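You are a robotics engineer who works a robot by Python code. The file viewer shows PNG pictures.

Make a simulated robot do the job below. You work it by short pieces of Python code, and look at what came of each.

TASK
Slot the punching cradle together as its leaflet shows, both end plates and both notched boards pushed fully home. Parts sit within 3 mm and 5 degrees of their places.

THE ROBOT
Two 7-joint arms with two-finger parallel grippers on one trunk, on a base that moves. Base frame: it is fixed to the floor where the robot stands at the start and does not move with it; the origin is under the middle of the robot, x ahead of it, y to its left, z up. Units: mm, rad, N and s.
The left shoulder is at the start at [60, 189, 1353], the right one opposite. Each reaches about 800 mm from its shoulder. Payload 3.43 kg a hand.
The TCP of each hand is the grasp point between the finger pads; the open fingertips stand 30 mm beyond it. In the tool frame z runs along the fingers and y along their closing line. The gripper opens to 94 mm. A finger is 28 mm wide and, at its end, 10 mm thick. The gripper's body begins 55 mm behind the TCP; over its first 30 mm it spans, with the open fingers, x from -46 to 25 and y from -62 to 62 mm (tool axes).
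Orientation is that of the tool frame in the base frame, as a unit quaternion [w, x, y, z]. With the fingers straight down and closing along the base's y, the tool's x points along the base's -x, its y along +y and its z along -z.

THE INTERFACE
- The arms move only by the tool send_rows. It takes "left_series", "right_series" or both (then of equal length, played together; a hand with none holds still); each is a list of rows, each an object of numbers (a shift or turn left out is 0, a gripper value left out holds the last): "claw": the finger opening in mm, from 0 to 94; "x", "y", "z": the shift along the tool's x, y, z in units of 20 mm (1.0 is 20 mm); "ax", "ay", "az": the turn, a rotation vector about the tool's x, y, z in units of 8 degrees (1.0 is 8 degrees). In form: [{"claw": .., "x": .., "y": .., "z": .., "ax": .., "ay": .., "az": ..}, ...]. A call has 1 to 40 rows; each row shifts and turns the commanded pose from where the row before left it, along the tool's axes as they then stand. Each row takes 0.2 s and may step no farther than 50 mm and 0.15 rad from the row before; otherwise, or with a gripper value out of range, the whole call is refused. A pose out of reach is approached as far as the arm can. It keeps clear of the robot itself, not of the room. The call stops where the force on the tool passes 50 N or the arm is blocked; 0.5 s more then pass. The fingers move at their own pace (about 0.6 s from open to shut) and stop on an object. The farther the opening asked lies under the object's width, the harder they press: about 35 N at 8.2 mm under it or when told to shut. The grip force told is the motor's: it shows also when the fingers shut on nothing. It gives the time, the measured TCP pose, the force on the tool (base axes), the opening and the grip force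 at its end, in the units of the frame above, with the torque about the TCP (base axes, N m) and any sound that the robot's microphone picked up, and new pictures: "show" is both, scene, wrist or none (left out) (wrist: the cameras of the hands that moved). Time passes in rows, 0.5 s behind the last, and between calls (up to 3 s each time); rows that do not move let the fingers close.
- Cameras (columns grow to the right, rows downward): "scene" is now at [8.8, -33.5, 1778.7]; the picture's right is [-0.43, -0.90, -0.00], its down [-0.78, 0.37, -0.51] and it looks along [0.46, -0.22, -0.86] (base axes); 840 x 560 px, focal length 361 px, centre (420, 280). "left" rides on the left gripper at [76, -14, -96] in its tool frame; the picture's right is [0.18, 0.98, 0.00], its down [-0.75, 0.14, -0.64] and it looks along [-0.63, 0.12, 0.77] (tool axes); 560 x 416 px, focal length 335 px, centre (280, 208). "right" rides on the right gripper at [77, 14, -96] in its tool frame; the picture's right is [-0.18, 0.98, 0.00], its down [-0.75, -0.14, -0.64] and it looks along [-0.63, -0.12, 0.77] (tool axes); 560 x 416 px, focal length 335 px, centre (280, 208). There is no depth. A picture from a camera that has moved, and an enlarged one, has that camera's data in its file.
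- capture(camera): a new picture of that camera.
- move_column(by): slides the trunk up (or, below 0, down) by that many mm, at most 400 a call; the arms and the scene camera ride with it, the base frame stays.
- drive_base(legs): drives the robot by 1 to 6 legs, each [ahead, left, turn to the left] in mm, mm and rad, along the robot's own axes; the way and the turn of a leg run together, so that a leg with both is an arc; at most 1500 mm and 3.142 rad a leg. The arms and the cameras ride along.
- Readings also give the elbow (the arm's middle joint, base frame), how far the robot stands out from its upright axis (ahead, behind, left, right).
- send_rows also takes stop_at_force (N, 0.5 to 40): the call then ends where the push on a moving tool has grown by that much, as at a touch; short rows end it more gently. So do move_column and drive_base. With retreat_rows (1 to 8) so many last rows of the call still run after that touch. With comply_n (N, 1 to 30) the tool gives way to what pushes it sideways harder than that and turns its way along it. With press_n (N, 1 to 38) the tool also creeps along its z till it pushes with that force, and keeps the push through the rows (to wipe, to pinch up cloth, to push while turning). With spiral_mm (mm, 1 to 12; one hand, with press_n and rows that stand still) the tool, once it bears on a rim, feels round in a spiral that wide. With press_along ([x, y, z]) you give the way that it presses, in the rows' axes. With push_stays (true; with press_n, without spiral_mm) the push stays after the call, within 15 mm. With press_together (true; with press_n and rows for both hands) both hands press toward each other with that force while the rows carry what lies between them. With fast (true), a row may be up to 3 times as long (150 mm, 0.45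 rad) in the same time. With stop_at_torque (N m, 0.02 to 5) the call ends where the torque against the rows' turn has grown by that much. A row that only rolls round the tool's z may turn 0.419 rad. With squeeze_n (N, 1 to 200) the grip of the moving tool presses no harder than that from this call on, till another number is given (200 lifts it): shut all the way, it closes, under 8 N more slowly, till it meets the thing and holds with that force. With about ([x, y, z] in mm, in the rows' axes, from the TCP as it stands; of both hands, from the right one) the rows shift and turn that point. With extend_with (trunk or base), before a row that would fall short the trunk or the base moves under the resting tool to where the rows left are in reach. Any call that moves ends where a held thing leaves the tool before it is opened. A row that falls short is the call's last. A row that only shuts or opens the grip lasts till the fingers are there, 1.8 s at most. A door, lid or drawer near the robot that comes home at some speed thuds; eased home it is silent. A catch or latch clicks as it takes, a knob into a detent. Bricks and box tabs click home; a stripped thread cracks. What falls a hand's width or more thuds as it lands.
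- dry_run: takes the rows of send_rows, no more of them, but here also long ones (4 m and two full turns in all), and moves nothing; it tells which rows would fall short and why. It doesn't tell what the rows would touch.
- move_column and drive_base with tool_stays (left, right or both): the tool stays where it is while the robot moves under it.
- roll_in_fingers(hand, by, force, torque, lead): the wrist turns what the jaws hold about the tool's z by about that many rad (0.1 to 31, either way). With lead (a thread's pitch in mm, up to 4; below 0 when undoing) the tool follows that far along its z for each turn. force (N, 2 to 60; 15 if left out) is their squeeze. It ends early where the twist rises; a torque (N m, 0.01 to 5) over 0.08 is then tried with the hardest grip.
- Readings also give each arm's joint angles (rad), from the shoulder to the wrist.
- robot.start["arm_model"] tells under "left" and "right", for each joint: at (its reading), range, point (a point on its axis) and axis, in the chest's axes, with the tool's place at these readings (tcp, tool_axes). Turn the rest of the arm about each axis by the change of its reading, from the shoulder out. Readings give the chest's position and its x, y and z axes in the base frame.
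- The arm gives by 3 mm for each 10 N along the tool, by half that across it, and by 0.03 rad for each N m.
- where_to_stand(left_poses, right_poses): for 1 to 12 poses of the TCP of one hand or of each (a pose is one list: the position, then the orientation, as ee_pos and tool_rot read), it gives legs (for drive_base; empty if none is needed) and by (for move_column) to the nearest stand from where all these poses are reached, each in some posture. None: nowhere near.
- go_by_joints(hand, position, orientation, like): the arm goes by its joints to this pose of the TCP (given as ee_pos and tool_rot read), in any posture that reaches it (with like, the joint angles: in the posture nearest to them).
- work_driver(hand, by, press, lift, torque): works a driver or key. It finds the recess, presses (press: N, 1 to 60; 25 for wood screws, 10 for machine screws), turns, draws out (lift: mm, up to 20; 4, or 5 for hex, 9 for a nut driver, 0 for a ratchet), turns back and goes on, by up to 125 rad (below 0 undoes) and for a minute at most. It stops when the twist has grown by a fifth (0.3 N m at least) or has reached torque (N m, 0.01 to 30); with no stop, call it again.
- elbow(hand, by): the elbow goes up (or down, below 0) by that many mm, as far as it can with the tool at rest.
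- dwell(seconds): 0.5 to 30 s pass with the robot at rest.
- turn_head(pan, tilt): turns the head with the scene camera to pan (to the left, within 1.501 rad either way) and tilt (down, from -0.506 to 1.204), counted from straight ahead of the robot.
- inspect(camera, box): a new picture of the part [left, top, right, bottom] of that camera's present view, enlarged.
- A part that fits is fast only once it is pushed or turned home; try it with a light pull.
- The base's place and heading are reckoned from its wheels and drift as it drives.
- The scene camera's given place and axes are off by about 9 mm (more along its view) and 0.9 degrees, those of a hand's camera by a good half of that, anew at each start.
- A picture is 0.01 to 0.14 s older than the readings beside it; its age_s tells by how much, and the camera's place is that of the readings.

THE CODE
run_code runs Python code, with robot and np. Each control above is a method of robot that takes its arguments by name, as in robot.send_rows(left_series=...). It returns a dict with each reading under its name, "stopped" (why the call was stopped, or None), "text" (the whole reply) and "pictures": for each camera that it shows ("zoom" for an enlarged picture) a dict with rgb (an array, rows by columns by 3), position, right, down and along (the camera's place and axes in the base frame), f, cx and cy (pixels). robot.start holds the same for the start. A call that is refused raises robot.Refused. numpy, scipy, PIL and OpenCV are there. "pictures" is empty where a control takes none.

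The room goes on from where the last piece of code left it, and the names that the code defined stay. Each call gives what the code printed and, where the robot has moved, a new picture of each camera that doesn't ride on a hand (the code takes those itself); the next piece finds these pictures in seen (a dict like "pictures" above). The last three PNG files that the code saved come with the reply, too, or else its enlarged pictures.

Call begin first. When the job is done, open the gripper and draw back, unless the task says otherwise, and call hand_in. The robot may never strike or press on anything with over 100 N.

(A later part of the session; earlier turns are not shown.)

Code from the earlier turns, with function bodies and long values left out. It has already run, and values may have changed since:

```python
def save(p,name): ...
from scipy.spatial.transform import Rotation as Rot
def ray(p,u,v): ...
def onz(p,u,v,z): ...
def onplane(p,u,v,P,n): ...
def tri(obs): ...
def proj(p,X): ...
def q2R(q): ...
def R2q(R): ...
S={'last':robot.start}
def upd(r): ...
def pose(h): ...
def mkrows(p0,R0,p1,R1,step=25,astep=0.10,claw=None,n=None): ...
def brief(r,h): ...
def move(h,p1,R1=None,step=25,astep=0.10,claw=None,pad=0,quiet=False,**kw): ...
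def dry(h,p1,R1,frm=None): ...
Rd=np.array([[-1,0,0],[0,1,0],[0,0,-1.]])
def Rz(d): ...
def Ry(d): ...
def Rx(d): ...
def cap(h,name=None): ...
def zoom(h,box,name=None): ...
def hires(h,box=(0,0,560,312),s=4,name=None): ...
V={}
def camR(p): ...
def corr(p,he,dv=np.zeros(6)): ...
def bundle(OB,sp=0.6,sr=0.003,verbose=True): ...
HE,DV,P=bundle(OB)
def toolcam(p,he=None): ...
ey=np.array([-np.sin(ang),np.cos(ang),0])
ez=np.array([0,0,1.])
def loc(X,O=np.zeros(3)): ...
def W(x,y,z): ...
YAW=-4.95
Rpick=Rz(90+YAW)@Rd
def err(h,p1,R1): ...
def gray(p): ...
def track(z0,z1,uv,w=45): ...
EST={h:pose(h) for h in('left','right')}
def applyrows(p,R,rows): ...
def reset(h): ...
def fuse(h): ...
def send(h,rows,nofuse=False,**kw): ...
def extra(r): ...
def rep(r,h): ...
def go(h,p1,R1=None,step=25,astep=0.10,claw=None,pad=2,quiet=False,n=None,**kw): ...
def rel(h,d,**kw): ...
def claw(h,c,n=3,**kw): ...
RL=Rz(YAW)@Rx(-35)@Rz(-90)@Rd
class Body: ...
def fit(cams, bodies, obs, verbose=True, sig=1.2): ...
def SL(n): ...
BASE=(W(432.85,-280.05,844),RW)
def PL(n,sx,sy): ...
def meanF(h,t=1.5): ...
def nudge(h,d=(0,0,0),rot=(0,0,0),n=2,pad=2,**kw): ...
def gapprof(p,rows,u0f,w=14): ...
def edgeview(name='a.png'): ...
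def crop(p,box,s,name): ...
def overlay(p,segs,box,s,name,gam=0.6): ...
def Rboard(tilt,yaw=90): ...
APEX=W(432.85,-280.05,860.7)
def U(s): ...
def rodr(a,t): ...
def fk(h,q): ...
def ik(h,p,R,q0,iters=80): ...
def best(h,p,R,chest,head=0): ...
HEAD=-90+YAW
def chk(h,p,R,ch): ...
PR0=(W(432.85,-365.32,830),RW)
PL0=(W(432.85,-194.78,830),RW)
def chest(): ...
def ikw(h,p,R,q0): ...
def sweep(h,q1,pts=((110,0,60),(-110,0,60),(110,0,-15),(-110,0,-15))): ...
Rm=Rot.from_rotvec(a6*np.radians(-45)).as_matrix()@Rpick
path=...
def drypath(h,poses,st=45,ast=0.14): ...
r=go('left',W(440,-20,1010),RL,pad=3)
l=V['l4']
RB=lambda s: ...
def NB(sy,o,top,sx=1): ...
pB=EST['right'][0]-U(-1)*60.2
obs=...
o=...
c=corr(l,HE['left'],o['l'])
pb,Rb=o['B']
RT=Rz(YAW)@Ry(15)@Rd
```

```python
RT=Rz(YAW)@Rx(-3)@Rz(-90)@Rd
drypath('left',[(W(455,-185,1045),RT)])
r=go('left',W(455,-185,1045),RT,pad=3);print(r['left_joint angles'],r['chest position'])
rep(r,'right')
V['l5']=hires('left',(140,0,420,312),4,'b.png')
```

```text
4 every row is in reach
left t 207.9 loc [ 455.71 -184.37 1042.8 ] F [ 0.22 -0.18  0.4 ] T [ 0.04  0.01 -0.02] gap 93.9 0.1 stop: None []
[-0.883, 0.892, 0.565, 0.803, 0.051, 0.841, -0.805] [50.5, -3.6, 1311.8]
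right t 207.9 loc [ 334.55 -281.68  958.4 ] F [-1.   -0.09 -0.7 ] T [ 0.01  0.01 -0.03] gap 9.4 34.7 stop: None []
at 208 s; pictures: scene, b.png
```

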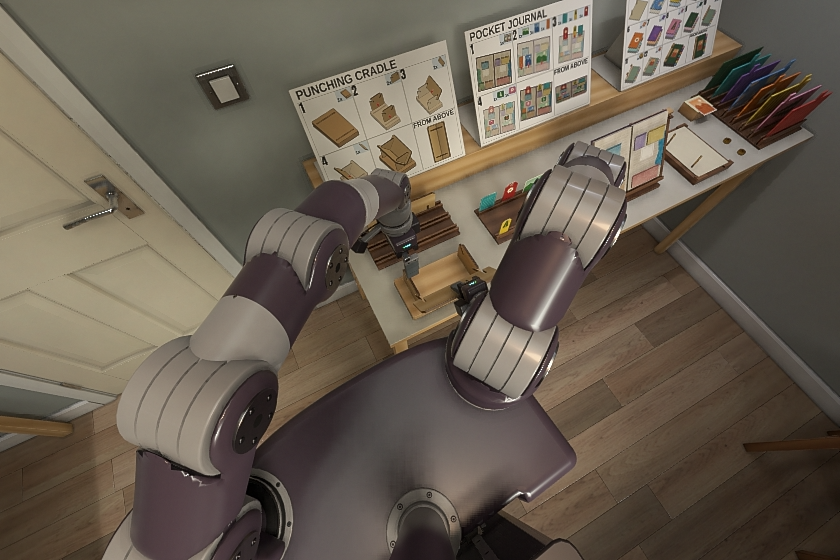

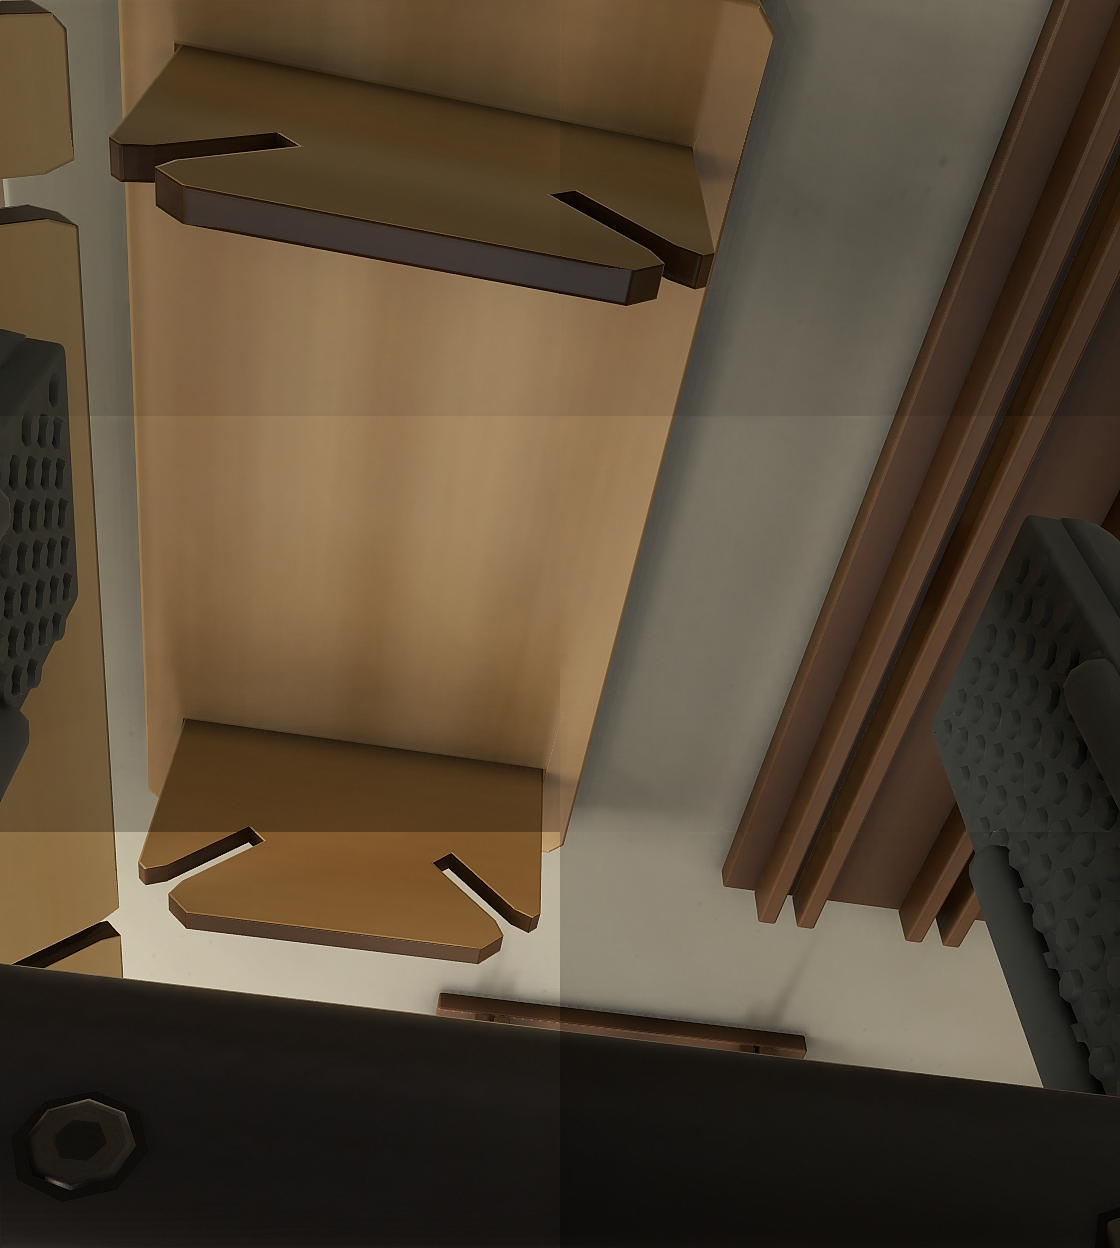

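```python
m=V['l5']
def MB(sy,o,sx=1): return (sx*2.95,sy*(85.27+o*5.6),0)
obs5=[(m,'base',(62.1,111.1,0),(774,37)),(m,'base',(57.9,115.3,0),(758,7)),(m,'base',(-62.1,-111.1,0),(149,787)),(m,'base',(62.1,-111.1,0),(564,845)),(m,'base',((-62.1,0,0),(-62.1,9,0)),(119,10)),
(m,'L',PL('l',-1,1),(278,132)),(m,'L',PL('u',-1,1),(301,146)),(m,'L',PL('l',1,1),(575,190)),(m,'L',PL('u',1,1),(550,195)),(m,'L',PL('h',-1,1),(109,137)),(m,'L',PL('k',-1,1),(155,166)),(m,'L',PL('k',1,1),(664,263)),(m,'L',PL('t',-1,-1),(184,224)),(m,'L',PL('t',1,-1),(627,305)),(m,'L',(-51.1,2.95,14),(181,44)),(m,'L',(51.1,2.95,14),(694,148)),
(m,'R',PL('l',-1,1),(251,826)),(m,'R',PL('u',-1,1),(266,840)),(m,'R',PL('l',1,1),(452,852)),(m,'R',PL('u',1,1),(433,863)),(m,'R',PL('h',-1,1),(138,863)),(m,'R',(-51.1,2.95,14),(185,718)),(m,'R',(51.1,2.95,14),(543,769)),
(m,'B',MB(1,1),(74,159)),(m,'B',MB(1,-1),(78,226)),(m,'B',MB(-1,-1),(119,907)),(m,'B',MB(-1,1),(121,936))]
o=fit({'l':([l],3,.5),'m':([m],3,.5)},{'base':Body(*BASE,.1,0.02),'R':Body(*PR0,[1,.3,.3],[2,.2,.3]),'L':Body(*PL0,[1,.3,.3],[2,.2,.3]),'B':Body(pB,RB(-1),2,0.5)},obs+obs5)
def berr(o,s):
    pb,Rb=o['B'];n=RB(s)[:,0]
    for nm,sy in(('R',-1),('L',1)):
        pp,Rp=o[nm];ap=pp+Rp@np.array([0,0,30.7]);e=pb+Rb@np.array([0,sy*85.27,0])-ap;y=(pb+Rb@np.array([0,sy*85.27,0])-(pp+Rp@np.array([0,0,55])))@ey
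        print(nm,'along',round(e@U(s),2),'normal',round(e@n,2),'y',round(y,2))
    print('tilt',np.degrees(loc(Rot.from_matrix(Rb@RB(s).T).as_rotvec())))
berr(o,-1)
```

```text
cam l [1.04 1.77 0.64] [-0.17  0.02 -0.1 ]
cam m [1.01 1.45 0.15] [-0.14  0.09 -0.12]
base [ 432.84 -280.09  843.99] rot [ 0. -0.  0.] sd [0.1  0.11 0.1 ] [0.02 0.02 0.02]
R [ 432.69 -365.24  830.08] rot [0.47 0.17 0.04] sd [0.26 0.28 0.26] [0.45 0.19 0.24]
L [ 433.44 -194.47  830.05] rot [0.05 0.04 0.08] sd [0.21 0.26 0.22] [0.23 0.14 0.13]
B [ 378.7  -281.08  915.11] rot [-0.38  0.08  0.05] sd [0.28 0.48 0.38] [0.13 0.4  0.1 ]
rms 1.49 [('L', (628, 567), array([2.52, 0.28])), ('B', (78, 562), array([2.6])), ('B', (78, 226), array([-0.21,  5.44]))]
R along 77.0 normal 0.62 y -0.66
L along 76.81 normal -0.74 y -1.3
tilt [-0.38  0.08  0.05]
at 208 s; pictures: none, as the robot has not moved
```

```python
nudge('right',(0,1.0,0),(0.32,0,-0.3),n=2,pad=2)
r=send('right',[{'z':2/20}]*19+[{}]*2,nofuse=True,stop_at_force=4);rep(r,'right')
V['l6']=hires('left',(140,0,280,312),4,'b.png')
```

```text
(0, 1.0, 0) (0.32, 0, -0.3) right t 208.8 loc [ 334.72 -278.96  959.1 ] F [ 0.51 -0.06 -1.1 ] T [-0.04  0.03 -0.04] gap 9.4 34.3 stop: None []
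right t 213.2 loc [ 363.02 -278.92  931.9 ] F [ 0.26  0.42 -1.3 ] T [0.01 0.01 0.  ] gap 9.4 34.8 stop: None []
at 213 s; pictures: scene, b.png
```

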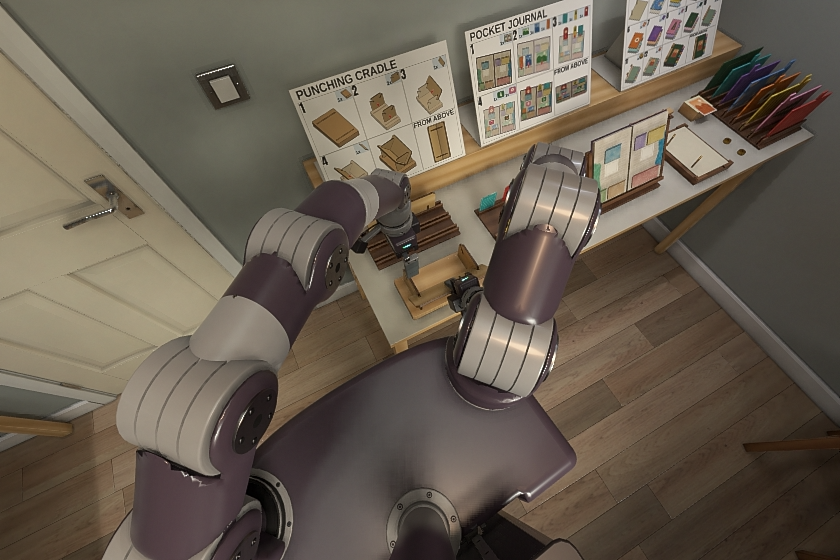

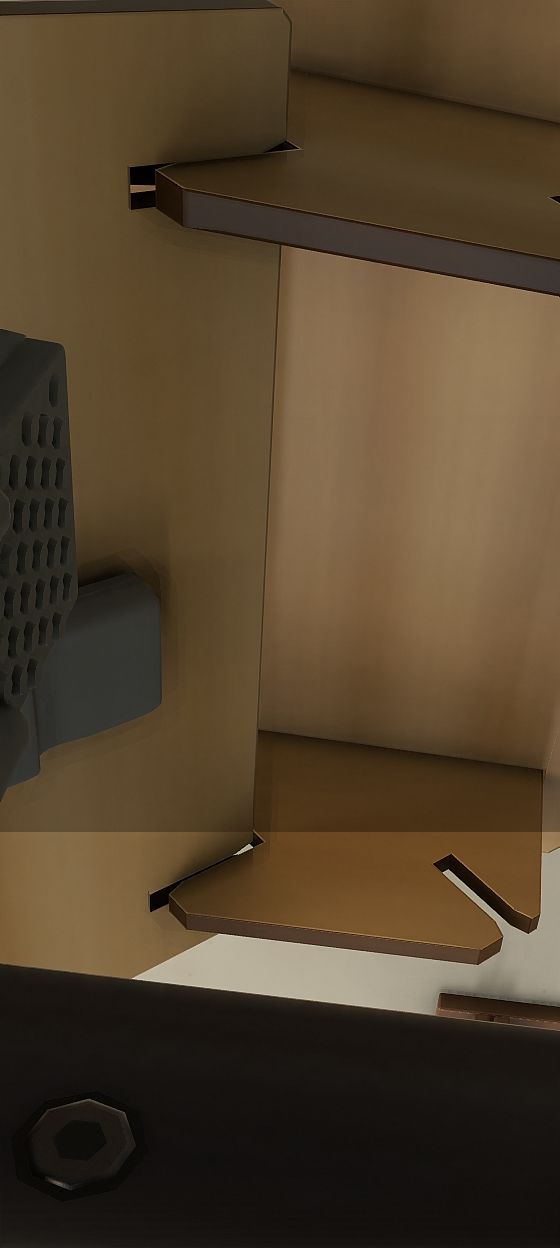

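```python
def push(h,s,d,n,fmax=6,lat=4):
    for i in range(n):
        r=send(h,[{'z':d/2/20}]*2+[{}]*3,nofuse=True)
        p,R=pose(h);F=np.array(r[h+'_force']);Fl=np.array([F@U(s),F@RB(s)[:,0],F@ey])
        print('t',round((p-APEX)@U(s),1),'cmd',round((EST[h][0]-APEX)@U(s),1),'n',round((p-APEX)@RB(s)[:,0],1),'y',round((p-APEX)@ey,1),'F(along,n,y)',Fl,'Ttool',R.T@np.array(r[h+'_ft_torque']),r['stopped'],extra(r))
        if r['stopped'] or Fl[0]>fmax or np.hypot(*Fl[1:])>lat: break
    return r
r=push('right',-1,3,13)
V['l7']=hires('left',(140,0,280,312),4,'b.png')
```

```text
t 97.1 cmd 97.2 n -0.4 y 0.2 F(along,n,y) [-0.43 -0.7  -0.12] Ttool [-0.02  0.02 -0.01] None []
t 93.3 cmd 94.2 n -0.9 y 1.2 F(along,n,y) [-0.63  0.49  0.07] Ttool [-0.03 -0.01 -0.  ] None []
t 91.5 cmd 91.2 n -0.9 y 0.3 F(along,n,y) [-0.49 -0.21  0.02] Ttool [ 0.   -0.01 -0.03] None []
t 88.5 cmd 88.2 n 0.3 y 0.7 F(along,n,y) [-0.49  0.49  0.06] Ttool [-0.   -0.02 -0.01] None []
t 85.0 cmd 85.2 n 1.4 y 1.2 F(along,n,y) [ 0.2  -0.2  -0.23] Ttool [-0.06  0.   -0.02] None []
t 82.0 cmd 82.2 n 0.5 y 1.7 F(along,n,y) [ 0.25 -0.4   0.66] Ttool [ 0.    0.01 -0.03] None []
t 79.5 cmd 79.2 n 0.1 y 0.1 F(along,n,y) [-0.42 -0.43  0.1 ] Ttool [ 0.   -0.02 -0.04] None []
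t 75.9 cmd 76.2 n -0.5 y 1.3 F(along,n,y) [-0.09  0.94 -0.24] Ttool [ 0.    0.04 -0.04] None []
t 72.8 cmd 73.2 n 1.6 y 0.6 F(along,n,y) [-0.91 -1.78  0.15] Ttool [ 0.01 -0.01  0.01] None []
t 69.7 cmd 70.2 n -0.8 y -0.2 F(along,n,y) [-0.86 -0.84 -0.2 ] Ttool [-0.03 -0.03 -0.  ] None []
t 67.5 cmd 67.2 n 1.1 y 1.3 F(along,n,y) [-0.9  -1.36  0.27] Ttool [-0.03  0.   -0.03] None []
t 65.9 cmd 64.2 n -1.3 y 0.5 F(along,n,y) [ 4.75  0.77 -2.25] Ttool [-0.04 -0.11 -0.12] None []
t 65.7 cmd 61.2 n -1.3 y 0.5 F(along,n,y) [11.01  2.   -1.76] Ttool [ 0.03 -0.15 -0.17] None []
at 228 s; pictures: scene, b.png
```

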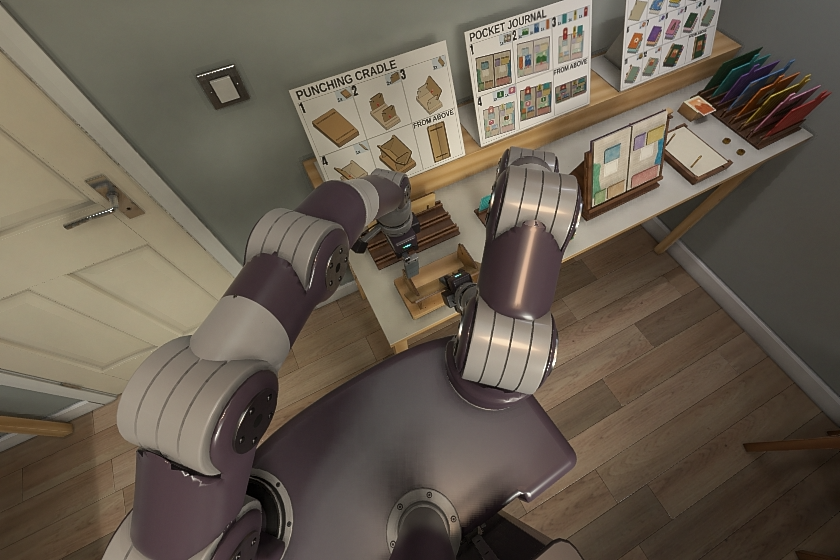

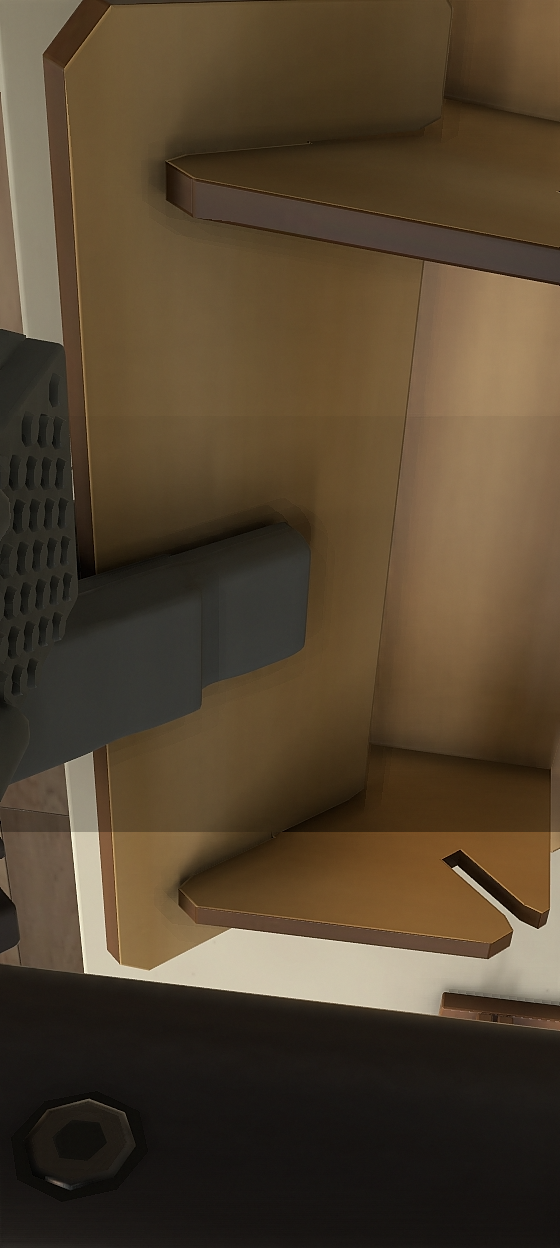

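```python
r=nudge('right',(-2.4,-0.6,2.4),n=3,pad=3)
r=claw('right',26,4)
r=send('right',[{'z':-6/20}]*13+[{}]*2,stop_at_force=5);rep(r,'right')
V['l8']=hires('left',(140,0,420,312),4,'b.png')
```

```text
(-2.4, -0.6, 2.4) (0, 0, 0) right t 228.9 loc [ 385.3 -280.   906.8] F [-2.6  -0.12  3.4 ] T [ 0.03 -0.03  0.12] gap 9.4 35.1 stop: None []
right t 231.1 loc [ 385.8  -280.05  906.9 ] F [-0.83 -0.87 -0.6 ] T [ 0.02 -0.01 -0.02] gap 25.7 0.2 stop: None []
right t 235.0 loc [ 331.53 -279.23  961.4 ] F [-0.14  0.49  0.2 ] T [-0.01  0.04  0.  ] gap 25.7 0.0 stop: None []
at 235 s; pictures: scene, b.png
```

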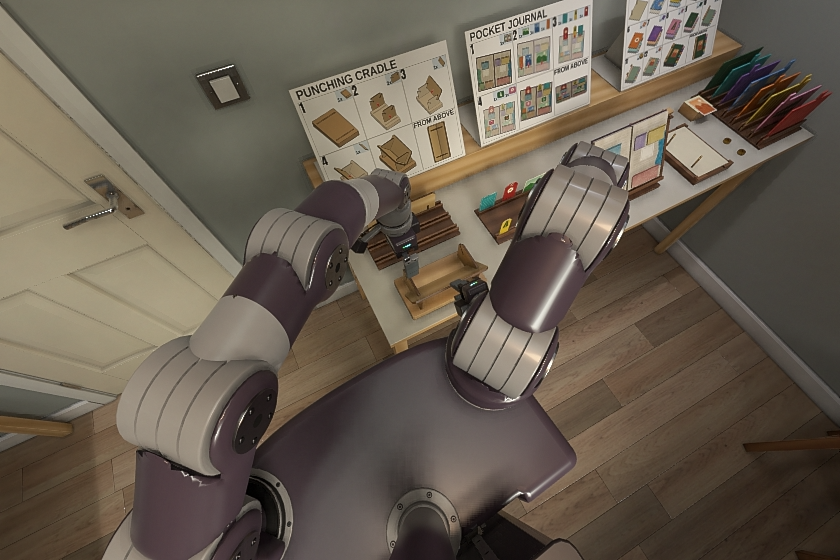

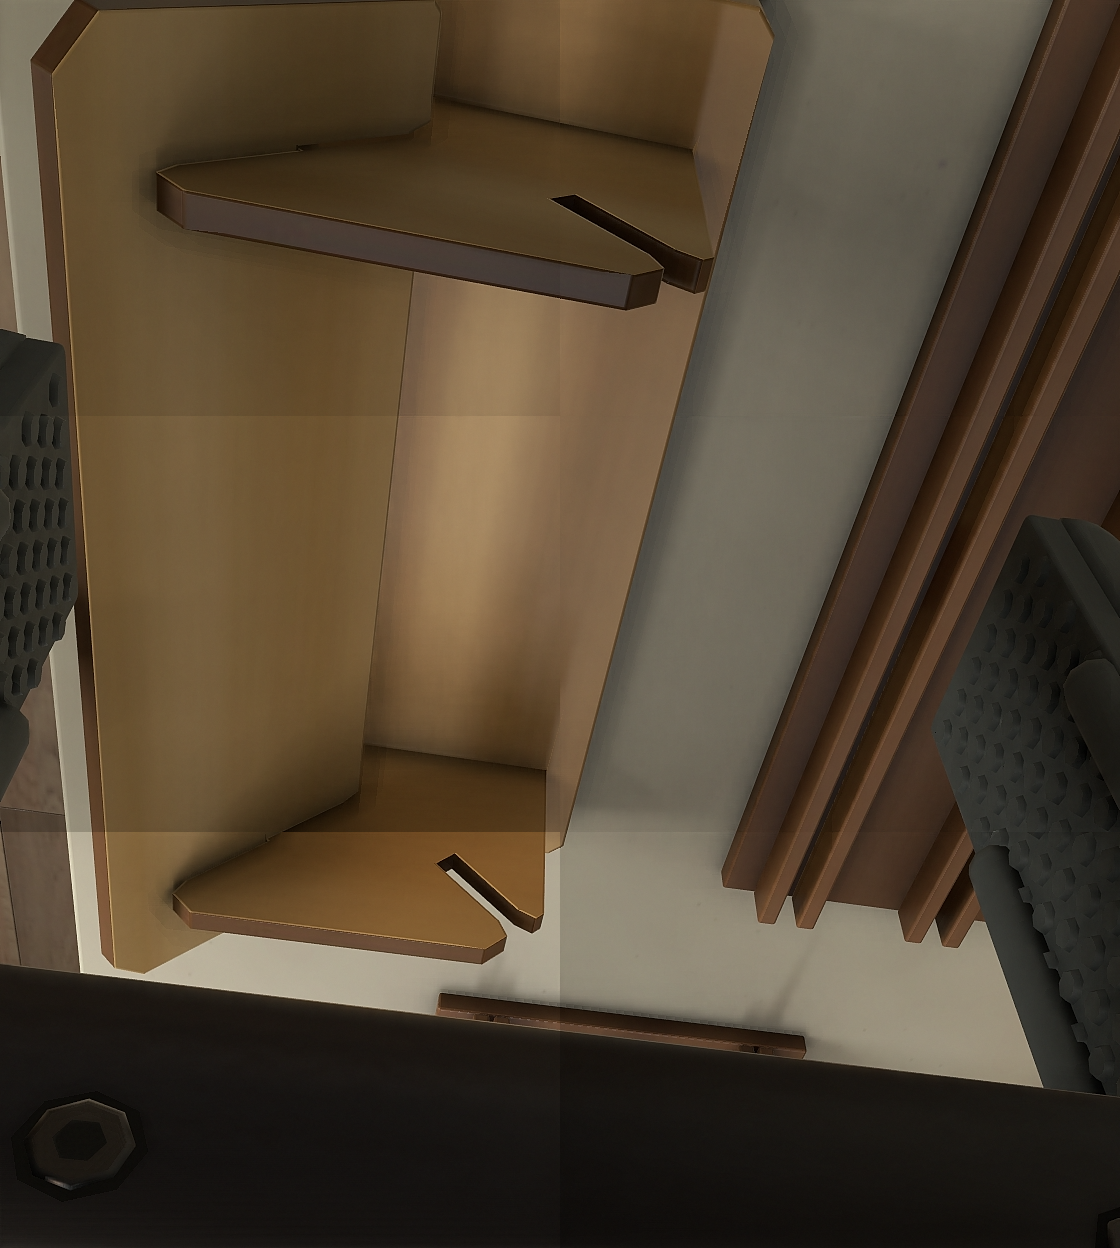

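```python
r=go('left',W(400,-20,1100),Rz(-45)@Rd)
r=go('left',W(390,150,1100),Rz(-10)@Rd,claw=30);print(r['left_joint angles'])
back=[(W(340,-280,990),Rboard(-45)),(W(420,-280,1010),Rboard(-45)),(W(500,-300,1020),Rm),(W(530,-290,1030),Rpick),(W(430,-200,1100),Rd)]
drypath('right',back)
for cx in(433,480,520):
  for cy,cz in[(200,1310),(230,1310),(200,1360)]:
    ch=W(cx,cy,cz);out=[]
    for h,name,p,R in [('left','pick2',W(673.5,-279.8,889),Rboard(0,-90)),('left','far60',APEX+U(1)*60,Rboard(45,-90)),('left','far160',APEX+U(1)*160,Rboard(45,-90)),('right','view',W(410,-185,1045),Rboard(0,-90))]:
        Rh=Rz(HEAD);q,e,m=ik(h,Rh.T@(p-ch),Rh.T@R,[0,0.8,0.4,1.5,0,0.2,0],70);out.append((name,round(e,3).item(),round(m,2).item()))
    print(cx,cy,cz,out)
```

```text
left t 237.5 loc [ 398.79  -20.87 1100.6 ] F [ 0.01 -0.1   0.1 ] T [-0.01 -0.02  0.02] gap 93.9 0.0 stop: None []
left t 239.5 loc [ 388.16  150.55 1100.6 ] F [ 0.62 -0.25 -0.2 ] T [ 0.01 -0.02 -0.01] gap 29.8 0.1 stop: None []
[-0.239, -0.068, 1.005, 1.703, 0.009, 0.497, 0.052]
1 3 5 11 22 every row is in reach
433 200 1310 [('pick2', 0.0, 0.64), ('far60', 0.0, 0.12), ('far160', 0.0, 0.07), ('view', 0.0, 0.62)]
433 230 1310 [('pick2', 0.0, 0.53), ('far60', 0.0, 0.09), ('far160', 0.0, 0.03), ('view', 0.0, 0.55)]
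433 200 1360 [('pick2', 0.0, 0.64), ('far60', 0.0, 0.12), ('far160', 0.0, 0.08), ('view', 0.0, 0.71)]
480 200 1310 [('pick2', 0.0, 0.65), ('far60', 0.0, 0.15), ('far160', 0.0, 0.1), ('view', 0.0, 0.67)]
480 230 1310 [('pick2', 0.0, 0.54), ('far60', 0.0, 0.12), ('far160', 0.0, 0.07), ('view', 0.0, 0.59)]
480 200 1360 [('pick2', 0.0, 0.65), ('far60', 0.0, 0.15), ('far160', 0.0, 0.11), ('view', 0.0, 0.77)]
520 200 1310 [('pick2', 0.0, 0.64), ('far60', 0.0, 0.18), ('far160', 0.0, 0.13), ('view', 0.0, 0.7)]
520 230 1310 [('pick2', 0.0, 0.53), ('far60', 0.0, 0.15), ('far160', 0.0, 0.1), ('view', 0.0, 0.62)]
520 200 1360 [('pick2', 0.0, 0.65), ('far60', 0.0, 0.17), ('far160', 0.0, 0.13), ('view', 0.0, 0.78)]
at 239 s; pictures: scene
```

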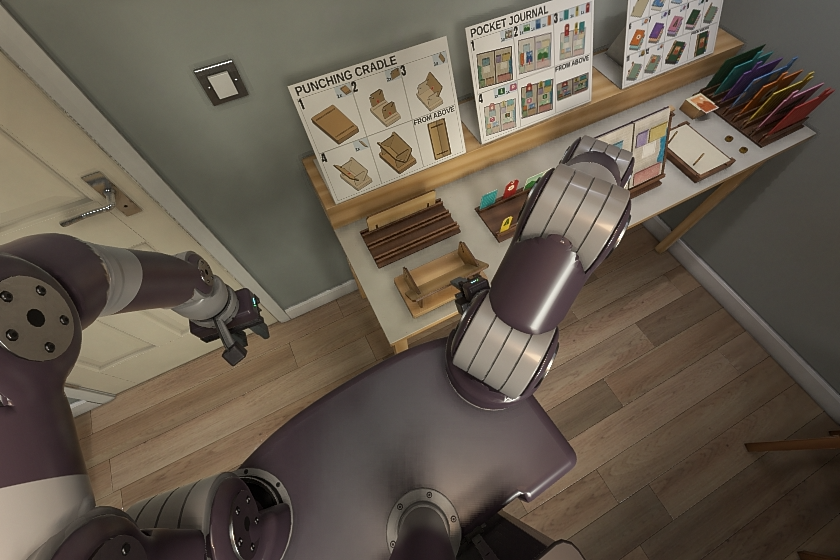

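```python
for p1,R1 in back:
    r=go('right',p1,R1,quiet=True)
    if r['stopped']: break
rep(r,'right');print(r['right_joint angles'],r['stands out'])
r=upd(robot.move_column(by=1350-r['chest position'][2]));print(r['stopped'],r['chest position'])
r=upd(robot.drive_base(legs=[[0,290,0]]));print(r['stopped'],r['robot x, y, heading'],extra(r))
r=upd(robot.turn_head(pan=0,tilt=1.0))
r=upd(robot.drive_base(legs=[[0,0,float(np.radians(HEAD))]]));print(r['stopped'],r['robot x, y, heading'],extra(r),r['stands out'])
```

```text
(est reset [-9.8  -2.45 -4.  ] [ -5.18 -14.42   0.04] )
right t 248.7 loc [ 429.17 -200.12 1099.5 ] F [-0.71  0.04 -0.2 ] T [0.01 0.02 0.01] gap 25.7 0.1 stop: None []
[0.154, 0.234, 0.363, 2.096, -0.007, 0.447, -0.154] [408.0, 246.0, 268.0, 284.0]
None [51.0, -0.1, 1349.0]
None [46.8, 285.4, -0.001] []
None [52.8, 289.9, -1.688] [] [408.0, 247.0, 267.0, 284.0]
at 258 s; pictures: scene
```

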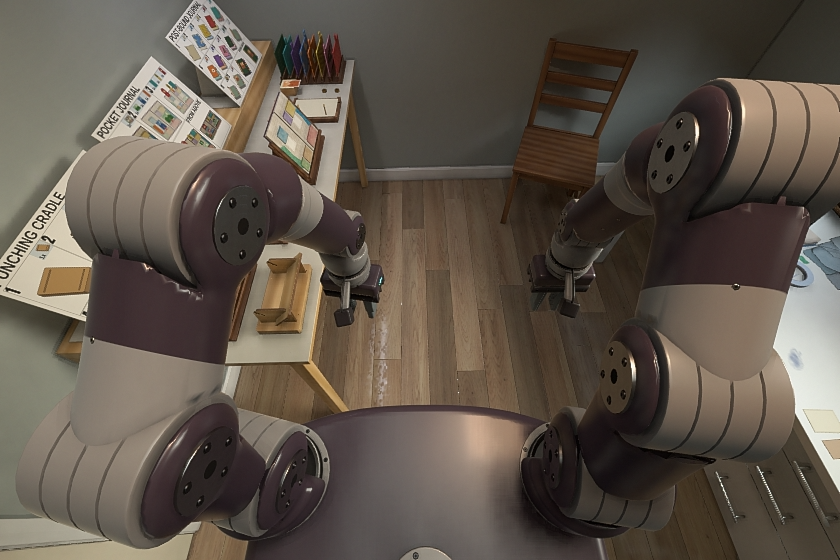

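```python
def driveto(xl,yl,head=None):
    x,y,th=S['last']['robot x, y, heading'];d=W(xl,yl,0)[:2]-[x,y]
    c,s=np.cos(th),np.sin(th)
    legs=[]
    if head is not None and abs(head-th)>0.01: legs.append([0,0,float(head-th)]);c,s=np.cos(head),np.sin(head)
    legs.append([float(c*d[0]+s*d[1]),float(-s*d[0]+c*d[1]),0])
    r=upd(robot.drive_base(legs=legs));x,y,th=r['robot x, y, heading'];print(r['stopped'],loc([x,y,0]),np.degrees(th),extra(r));reset('left');reset('right');return r
r=driveto(480,285,np.radians(HEAD))
s4=r['pictures']['scene']
print(proj(s4,W(432.85-62,-165,844)),proj(s4,W(339,-90,824)))
```

```text
None [482.13 282.45   0.  ] -94.9391066531774 []
[457.9  330.11] [470.28 358.14]
at 262 s; pictures: scene
```

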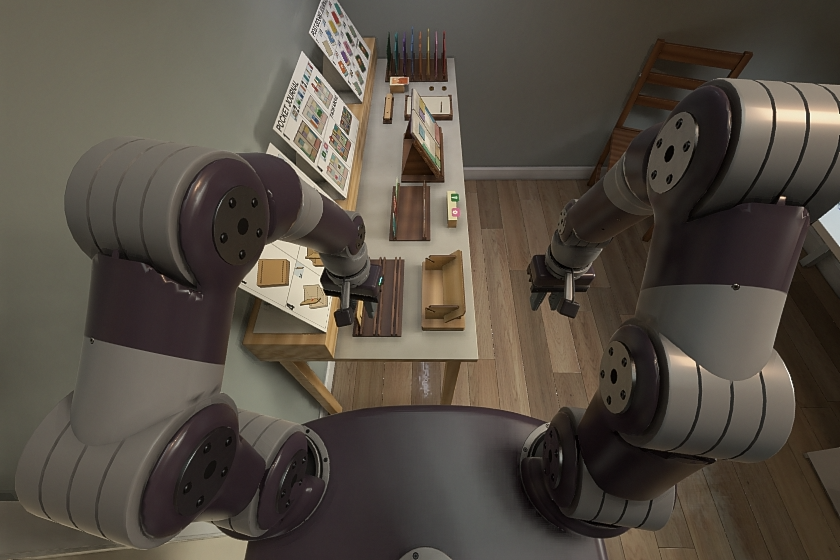

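```python
r=driveto(482,217)
RV=Rboard(0,-90)
r=go('right',W(420,-190,1060),RV,claw=94,pad=3)
r=go('left',W(660,-190,1050),RV,claw=94,pad=3)
reset('right')
V['n1']=hires('right',(140,0,420,312),4,'a.png')
V['n2']=hires('left',(140,0,420,312),4,'b.png')
```

```text
None [479.42 220.99   0.  ] -94.82451509415125 []
right t 266.3 loc [ 418.59 -186.88 1061.  ] F [ 0.08  0.21 -1.  ] T [0.01 0.03 0.05] gap 93.5 0.1 stop: None []
left t 269.1 loc [ 658.19 -188.11 1049.6 ] F [ 0.52 -0.26 -0.7 ] T [0.01 0.03 0.  ] gap 93.4 0.1 stop: None []
at 269 s; pictures: scene, a.png, b.png
```

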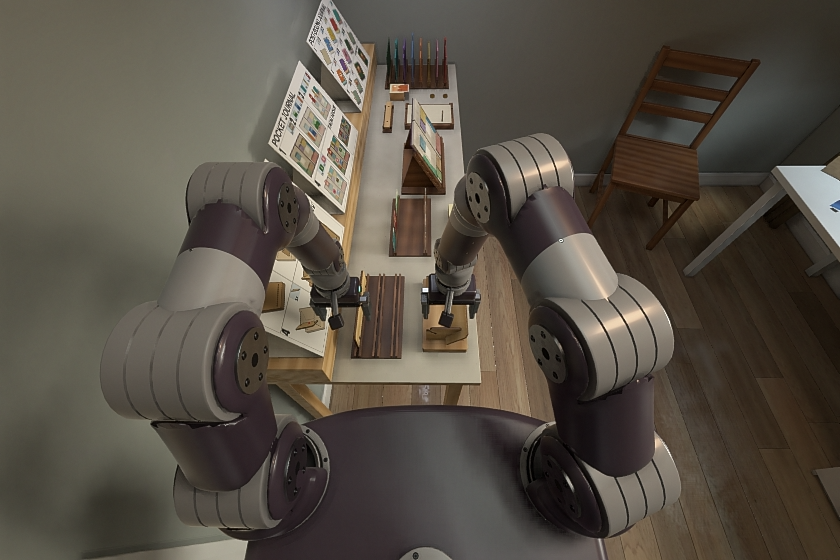

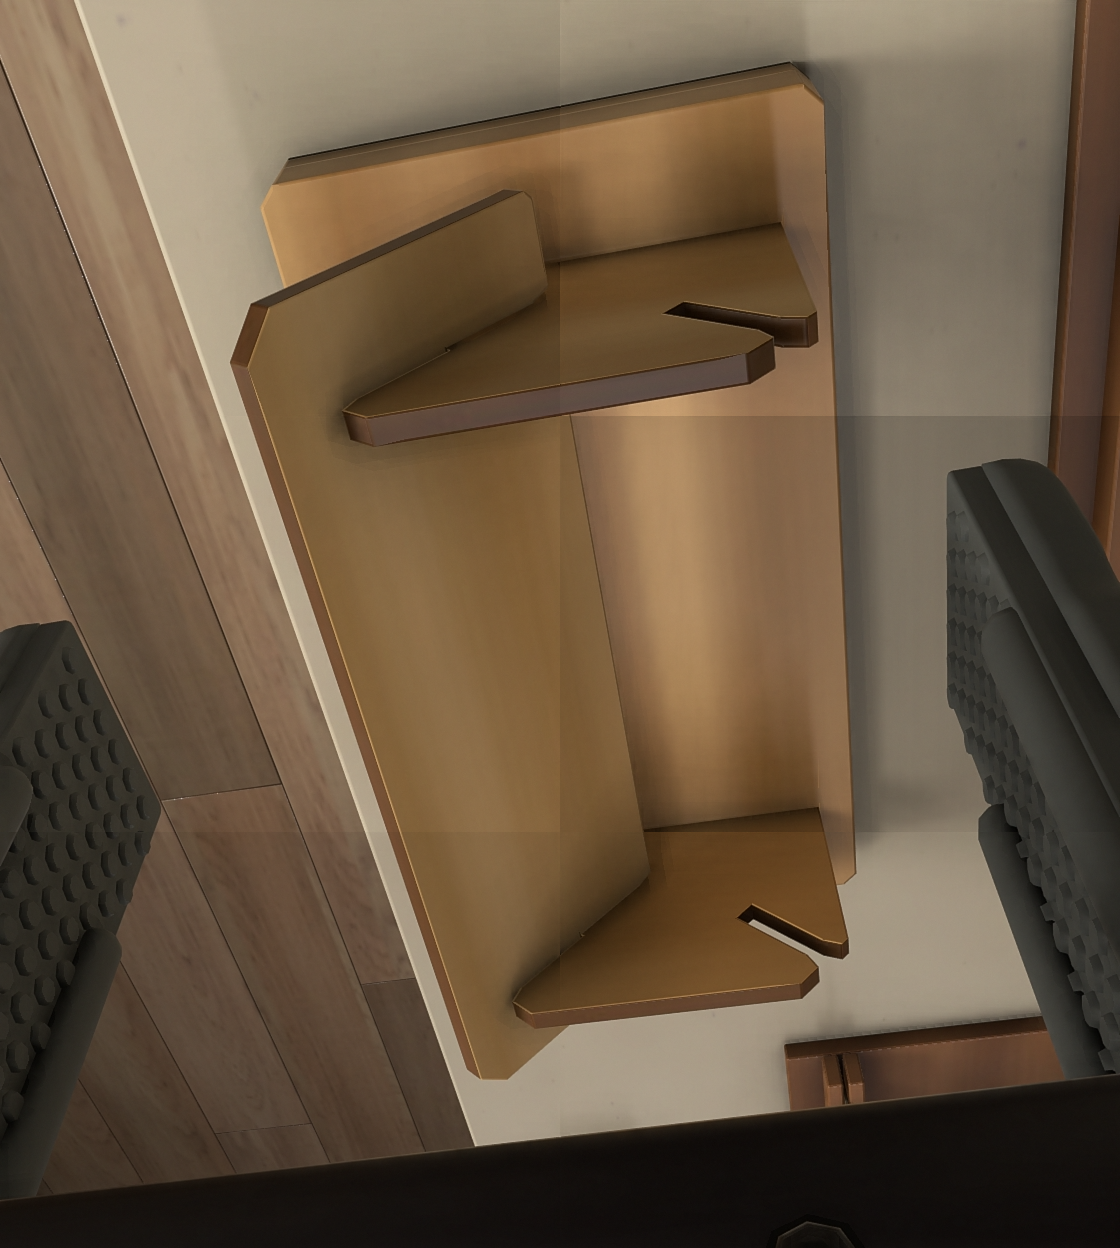

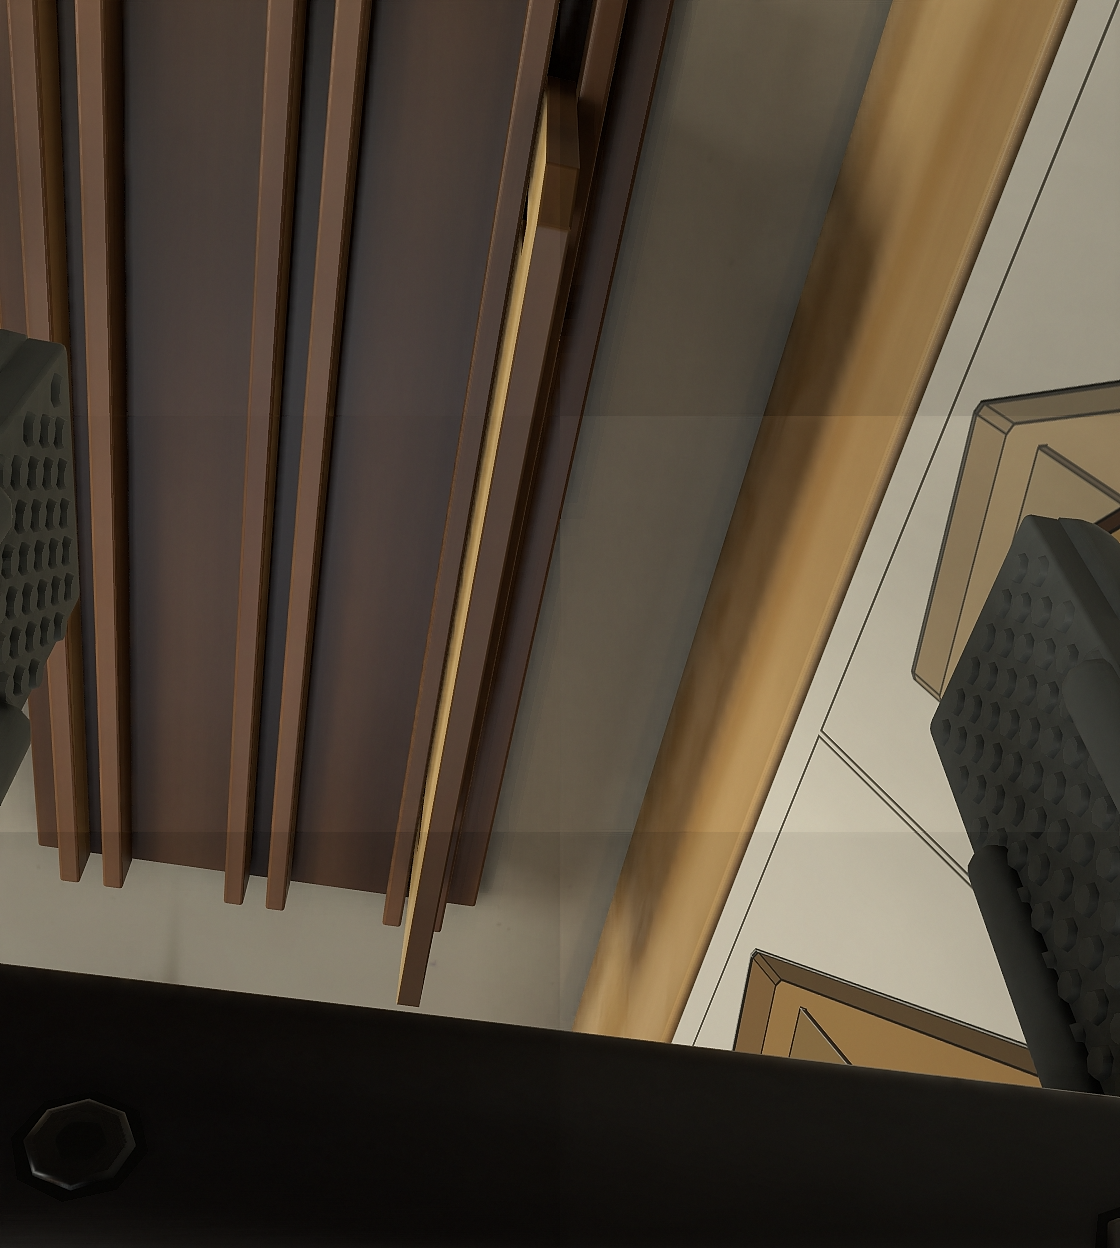

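```python
a,b=V['n1'],V['n2']
def inB(X,sy): return (X[0]+0.6,X[1]+sy*85.27,X[2]-14)
obsA=[(a,'base',(-62.1,111.1,0),(261,208)),(a,'base',(-57.9,115.3,0),(274,185)),(a,'base',(57.9,115.3,0),(803,84)),(a,'base',(62.1,111.1,0),(824,104)),(a,'base',(62.1,-111.1,0),(856,873)),(a,'base',(57.9,-115.3,0),(845,883)),
(a,'base',inB(PL('l',1,1),1),(683,301)),(a,'base',inB(PL('u',1,1),1),(662,313)),(a,'base',inB(PL('k',-1,1),1),(343,409)),(a,'base',inB(PL('k',1,1),1),(774,337)),(a,'base',inB((51.1,2.95,14),1),(781,223)),
(a,'base',inB(PL('l',1,1),-1),(752,904)),(a,'base',inB(PL('u',1,1),-1),(737,918)),(a,'base',inB(PL('k',-1,1),-1),(513,1000)),(a,'base',inB((51.1,2.95,14),-1),(819,807))]
obsB=[(b,'base',(237.65,110.3,52),(546,165)),(b,'base',(243.6,110.3,52),(579,168)),(b,'base',(237.65,102.2,60.3),(537,225)),(b,'base',(243.6,102.2,60.3),(570,229)),(b,'base',(237.65,-101.9,60.3),(398,1004)),(b,'base',(243.6,-101.9,60.3),(419,1006))]
o=fit({'a':([a],.7,.15)},{'base':Body(*BASE,[30,30,3],[.3,.3,5])},obsA)
o=fit({'a':([a],.7,.15),'b':([b],1.5,.3)},{'base':Body(*BASE,[30,30,3],[.3,.3,5])},obsA+obsB)
cb=corr(b,HE['left'],o['b'])
print('shelf foot',loc(onz(cb,890,2,821)),loc(onz(cb,575,1030,821)))
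print('leaflet',tri([(corr(V['s1'],HE['right']),0,885),(cb,1078,0)]))
for z in(860,880,900):print(z,loc(onz(cb,1078,0,z)),loc(onz(cb,672,1042,z)),loc(onz(corr(V['s1'],HE['right']),0,885,z)),loc(onz(corr(V['s1'],HE['right']),208,1090,z)))
```

```text
cam a [0.01 0.   0.01] [0.01 0.04 0.  ]
base [ 418.98 -289.71  843.83] rot [-0.06 -0.17 -0.87] sd [0.93 0.88 0.79] [0.16 0.19 0.16]
rms 0.98 []
cam a [-0.24 -0.18 -0.14] [ 0.01  0.1  -0.03]
cam b [1.61 1.01 0.79] [ 0.02 -0.14 -0.02]
base [ 418.43 -289.94  843.65] rot [-0.07 -0.09 -0.9 ] sd [0.97 0.85 0.76] [0.15 0.18 0.14]
rms 1.28 [('base', (546, 165), array([-0.24, -3.55]))]
shelf foot [ 726.81 -158.59  821.  ] [ 722.98 -492.68  821.  ]
leaflet (array([ 778.14, -256.28,  835.92]), [50.96, 50.96])
860 [ 751.59 -147.42  860.  ] [ 746.58 -448.63  860.  ] [ 817.35 -231.47  860.  ] [ 815.58 -136.41  860.  ]
880 [ 744.36 -145.52  880.  ] [ 739.69 -425.84  880.  ] [ 791.82 -245.2   880.  ] [ 790.17 -156.75  880.  ]
900 [ 737.12 -143.62  900.  ] [ 732.8  -403.06  900.  ] [ 766.29 -258.93  900.  ] [ 764.76 -177.08  900.  ]
at 269 s; pictures: none, as the robot has not moved
```

```python
pb,Rb=o['base'];YAW=YAW-0.89
ang=np.radians(YAW); ex=np.array([np.cos(ang),np.sin(ang),0]);ey=np.array([-np.sin(ang),np.cos(ang),0]);RW=np.array([ex,ey,ez]).T
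O=np.array([pb[0],pb[1],843.8]);BASE=(O,RW);APEX=O+[0,0,16.7]
def BW(x,y,z): return O+W(x,y,z)
PR0=(BW(0.3,-85.27,-14),RW);PL0=(BW(0.5,85.27,-14),RW)
RV=Rboard(0,-90);print(loc(O))
G2=BW(240.6,0.1,45.2)
r=go('left',G2+[0,0,110],RV,claw=30)
r=go('left',G2+[0,0,55],RV,step=10,pad=3,stop_at_force=8)
V['n3']=hires('left',(140,0,420,208),2,'a.png')
c=corr(V['n3'],HE['left']);print([proj(c,BW(x,y,60.3)) for x in(237.65,243.6) for y in(50,0)])
drypath('left',[(G2,RV),(G2+[0,0,115],RV),(APEX+U(1)*170+[0,0,30],Rboard(45,-90)),(APEX+U(1)*160,Rboard(45,-90)),(APEX+U(1)*60,Rboard(45,-90))])
```

```text
[ 422.89 -283.41  843.8 ]
left t 271.0 loc [ 662.74 -282.03 1000.9 ] F [ 0.14  0.62 -0.1 ] T [ 0.04  0.   -0.01] gap 30.1 0.1 stop: None []
left t 273.9 loc [ 664.41 -283.67  945.3 ] F [ 0.96 -0.51 -0.4 ] T [0.01 0.02 0.  ] gap 30.1 0.0 stop: None []
[array([305.5, -15.9]), array([259.84, 244.71]), array([338.59,  -8.79]), array([286.11, 249.09])]
2 5 11 12 15 every row is in reach
at 274 s; pictures: scene, a.png
```

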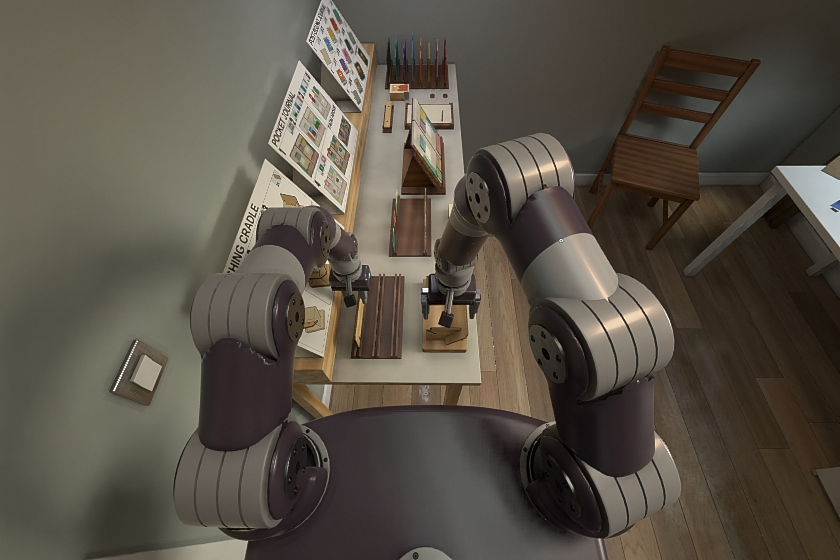

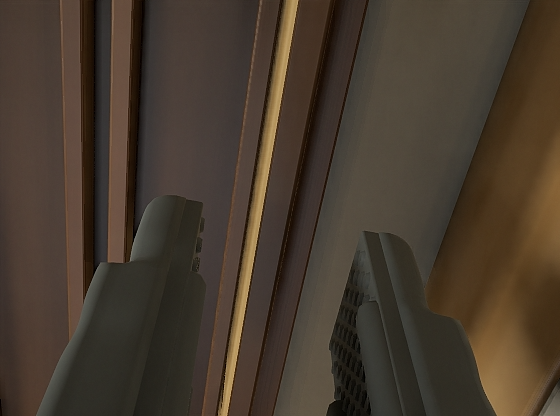

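```python
tc=toolcam(V['n3']);f1,f2=onplane(tc,203,203,[0,0,28],[0,0,1]),onplane(tc,363,232,[0,0,28],[0,0,1]);print(f1,f2)
ztop=(pose('left')[0][2]-(O[2]+60.3))
e=[onplane(tc,*uv,[0,0,ztop],[0,0,1]) for uv in[(298,0),(255,245)]];print(e)
dy=(e[1][1]+2.95)-(f1[1]+f2[1])/2;print('dy',dy, loc(EST['left'][0]))
r=go('left',G2+W(-0.3,0,0),RV,step=5,stop_at_force=8)
if not r['stopped']:
    r=claw('left',15,2)
    cap('left','a.png')
```

```text
[ 13.26 -16.75  28.  ] [13.01 15.19 28.  ]
[array([47.63, -4.67, 41.2 ]), array([-0.06, -4.77, 41.2 ])]
dy -1.0346305333309616 [ 663.72 -283.4   944.32]
left t 276.9 loc [ 664.76 -282.12  890.2 ] F [ 0.41 -0.06  0.  ] T [0.01 0.02 0.  ] gap 30.1 0.0 stop: None []
left t 277.9 loc [ 665.13 -281.89  890.1 ] F [ 0.56 -0.55 -0.3 ] T [-0.02 -0.02 -0.03] gap 14.6 0.1 stop: None []
at 278 s; pictures: scene, a.png
```

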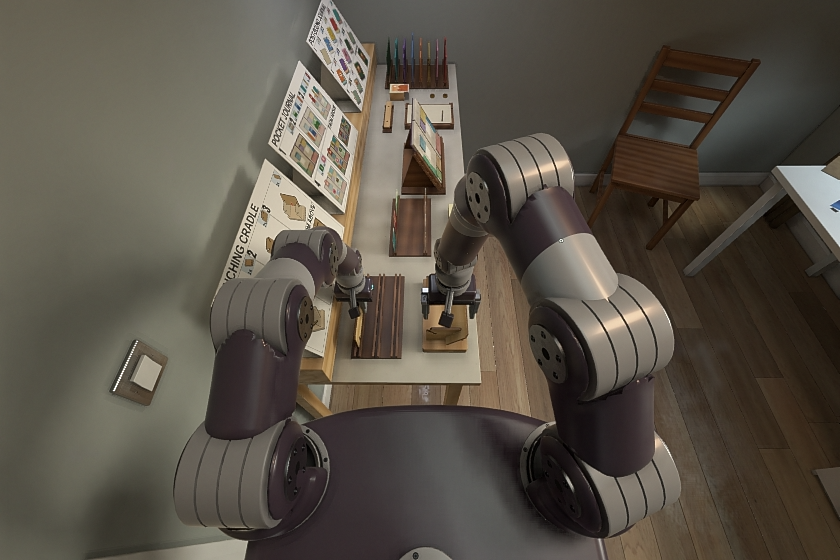

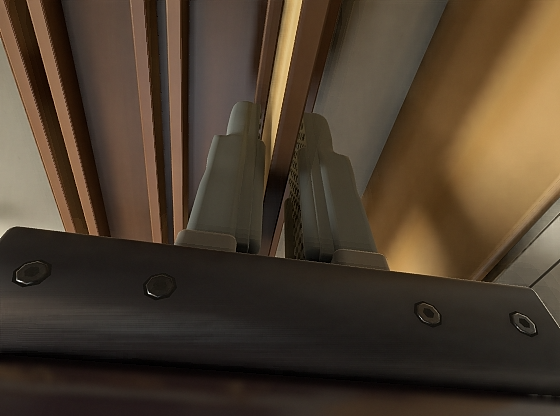

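```python
r=claw('left',0,5)
print('est at grip',loc(EST['left'][0]-O))
r=rel('left',[0,0,25],step=4,stop_at_force=10)
if not r['stopped']:
    r=go('left',G2+W(-3,0,115),RV,step=12)
    r=go('right',BW(-45,105,215),RV)
    RF=Rboard(45,-90)
    r=go('left',APEX+U(1)*170+[0,0,30],RF);print(r['left_joint angles'],err('left',APEX+U(1)*170+[0,0,30],RF))
    if not r['stopped']:
        r=go('left',APEX+U(1)*160,RF,step=10);print(r['left_joint angles'],err('left',APEX+U(1)*160,RF))
cap('right','a.png')
```

```text
left t 279.5 loc [ 664.54 -281.95  890.  ] F [-0.98 -0.2   0.3 ] T [0.01 0.06 0.07] gap 9.8 34.6 stop: None []
est at grip [240.61   0.34  45.44]
left t 281.5 loc [ 663.36 -282.27  915.4 ] F [ 0.02 -0.2  -0.4 ] T [ 0.    0.   -0.01] gap 9.8 35.1 stop: None []
left t 283.8 loc [ 659.4  -284.78 1003.9 ] F [-0.39 -0.14  0.3 ] T [0.01 0.   0.02] gap 9.8 35.2 stop: None []
right t 284.9 loc [ 380.49 -179.01 1057.2 ] F [-0.54  0.35  0.  ] T [-0.01 -0.    0.04] gap 93.5 0.0 stop: None []
left t 286.9 loc [ 542.83 -285.15 1010.5 ] F [ 0.26  0.43 -0.9 ] T [ 0.02  0.   -0.01] gap 9.8 34.7 stop: None []
[0.031, 1.012, 0.742, 0.846, 1.058, 0.941, -0.883] (array([-0.26, -1.74, -0.21]), array([-0.  , -0.22, -0.12]))
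left t 288.2 loc [ 533.92 -283.54  972.8 ] F [-0.04  0.4  -0.9 ] T [-0.01 -0.03 -0.04] gap 9.8 34.3 stop: None []
[0.014, 1.147, 0.712, 0.761, 1.082, 0.923, -0.897] (array([-2.1 , -0.13, -0.84]), array([-0.  , -0.22, -0.12]))
at 288 s; pictures: scene, a.png
```

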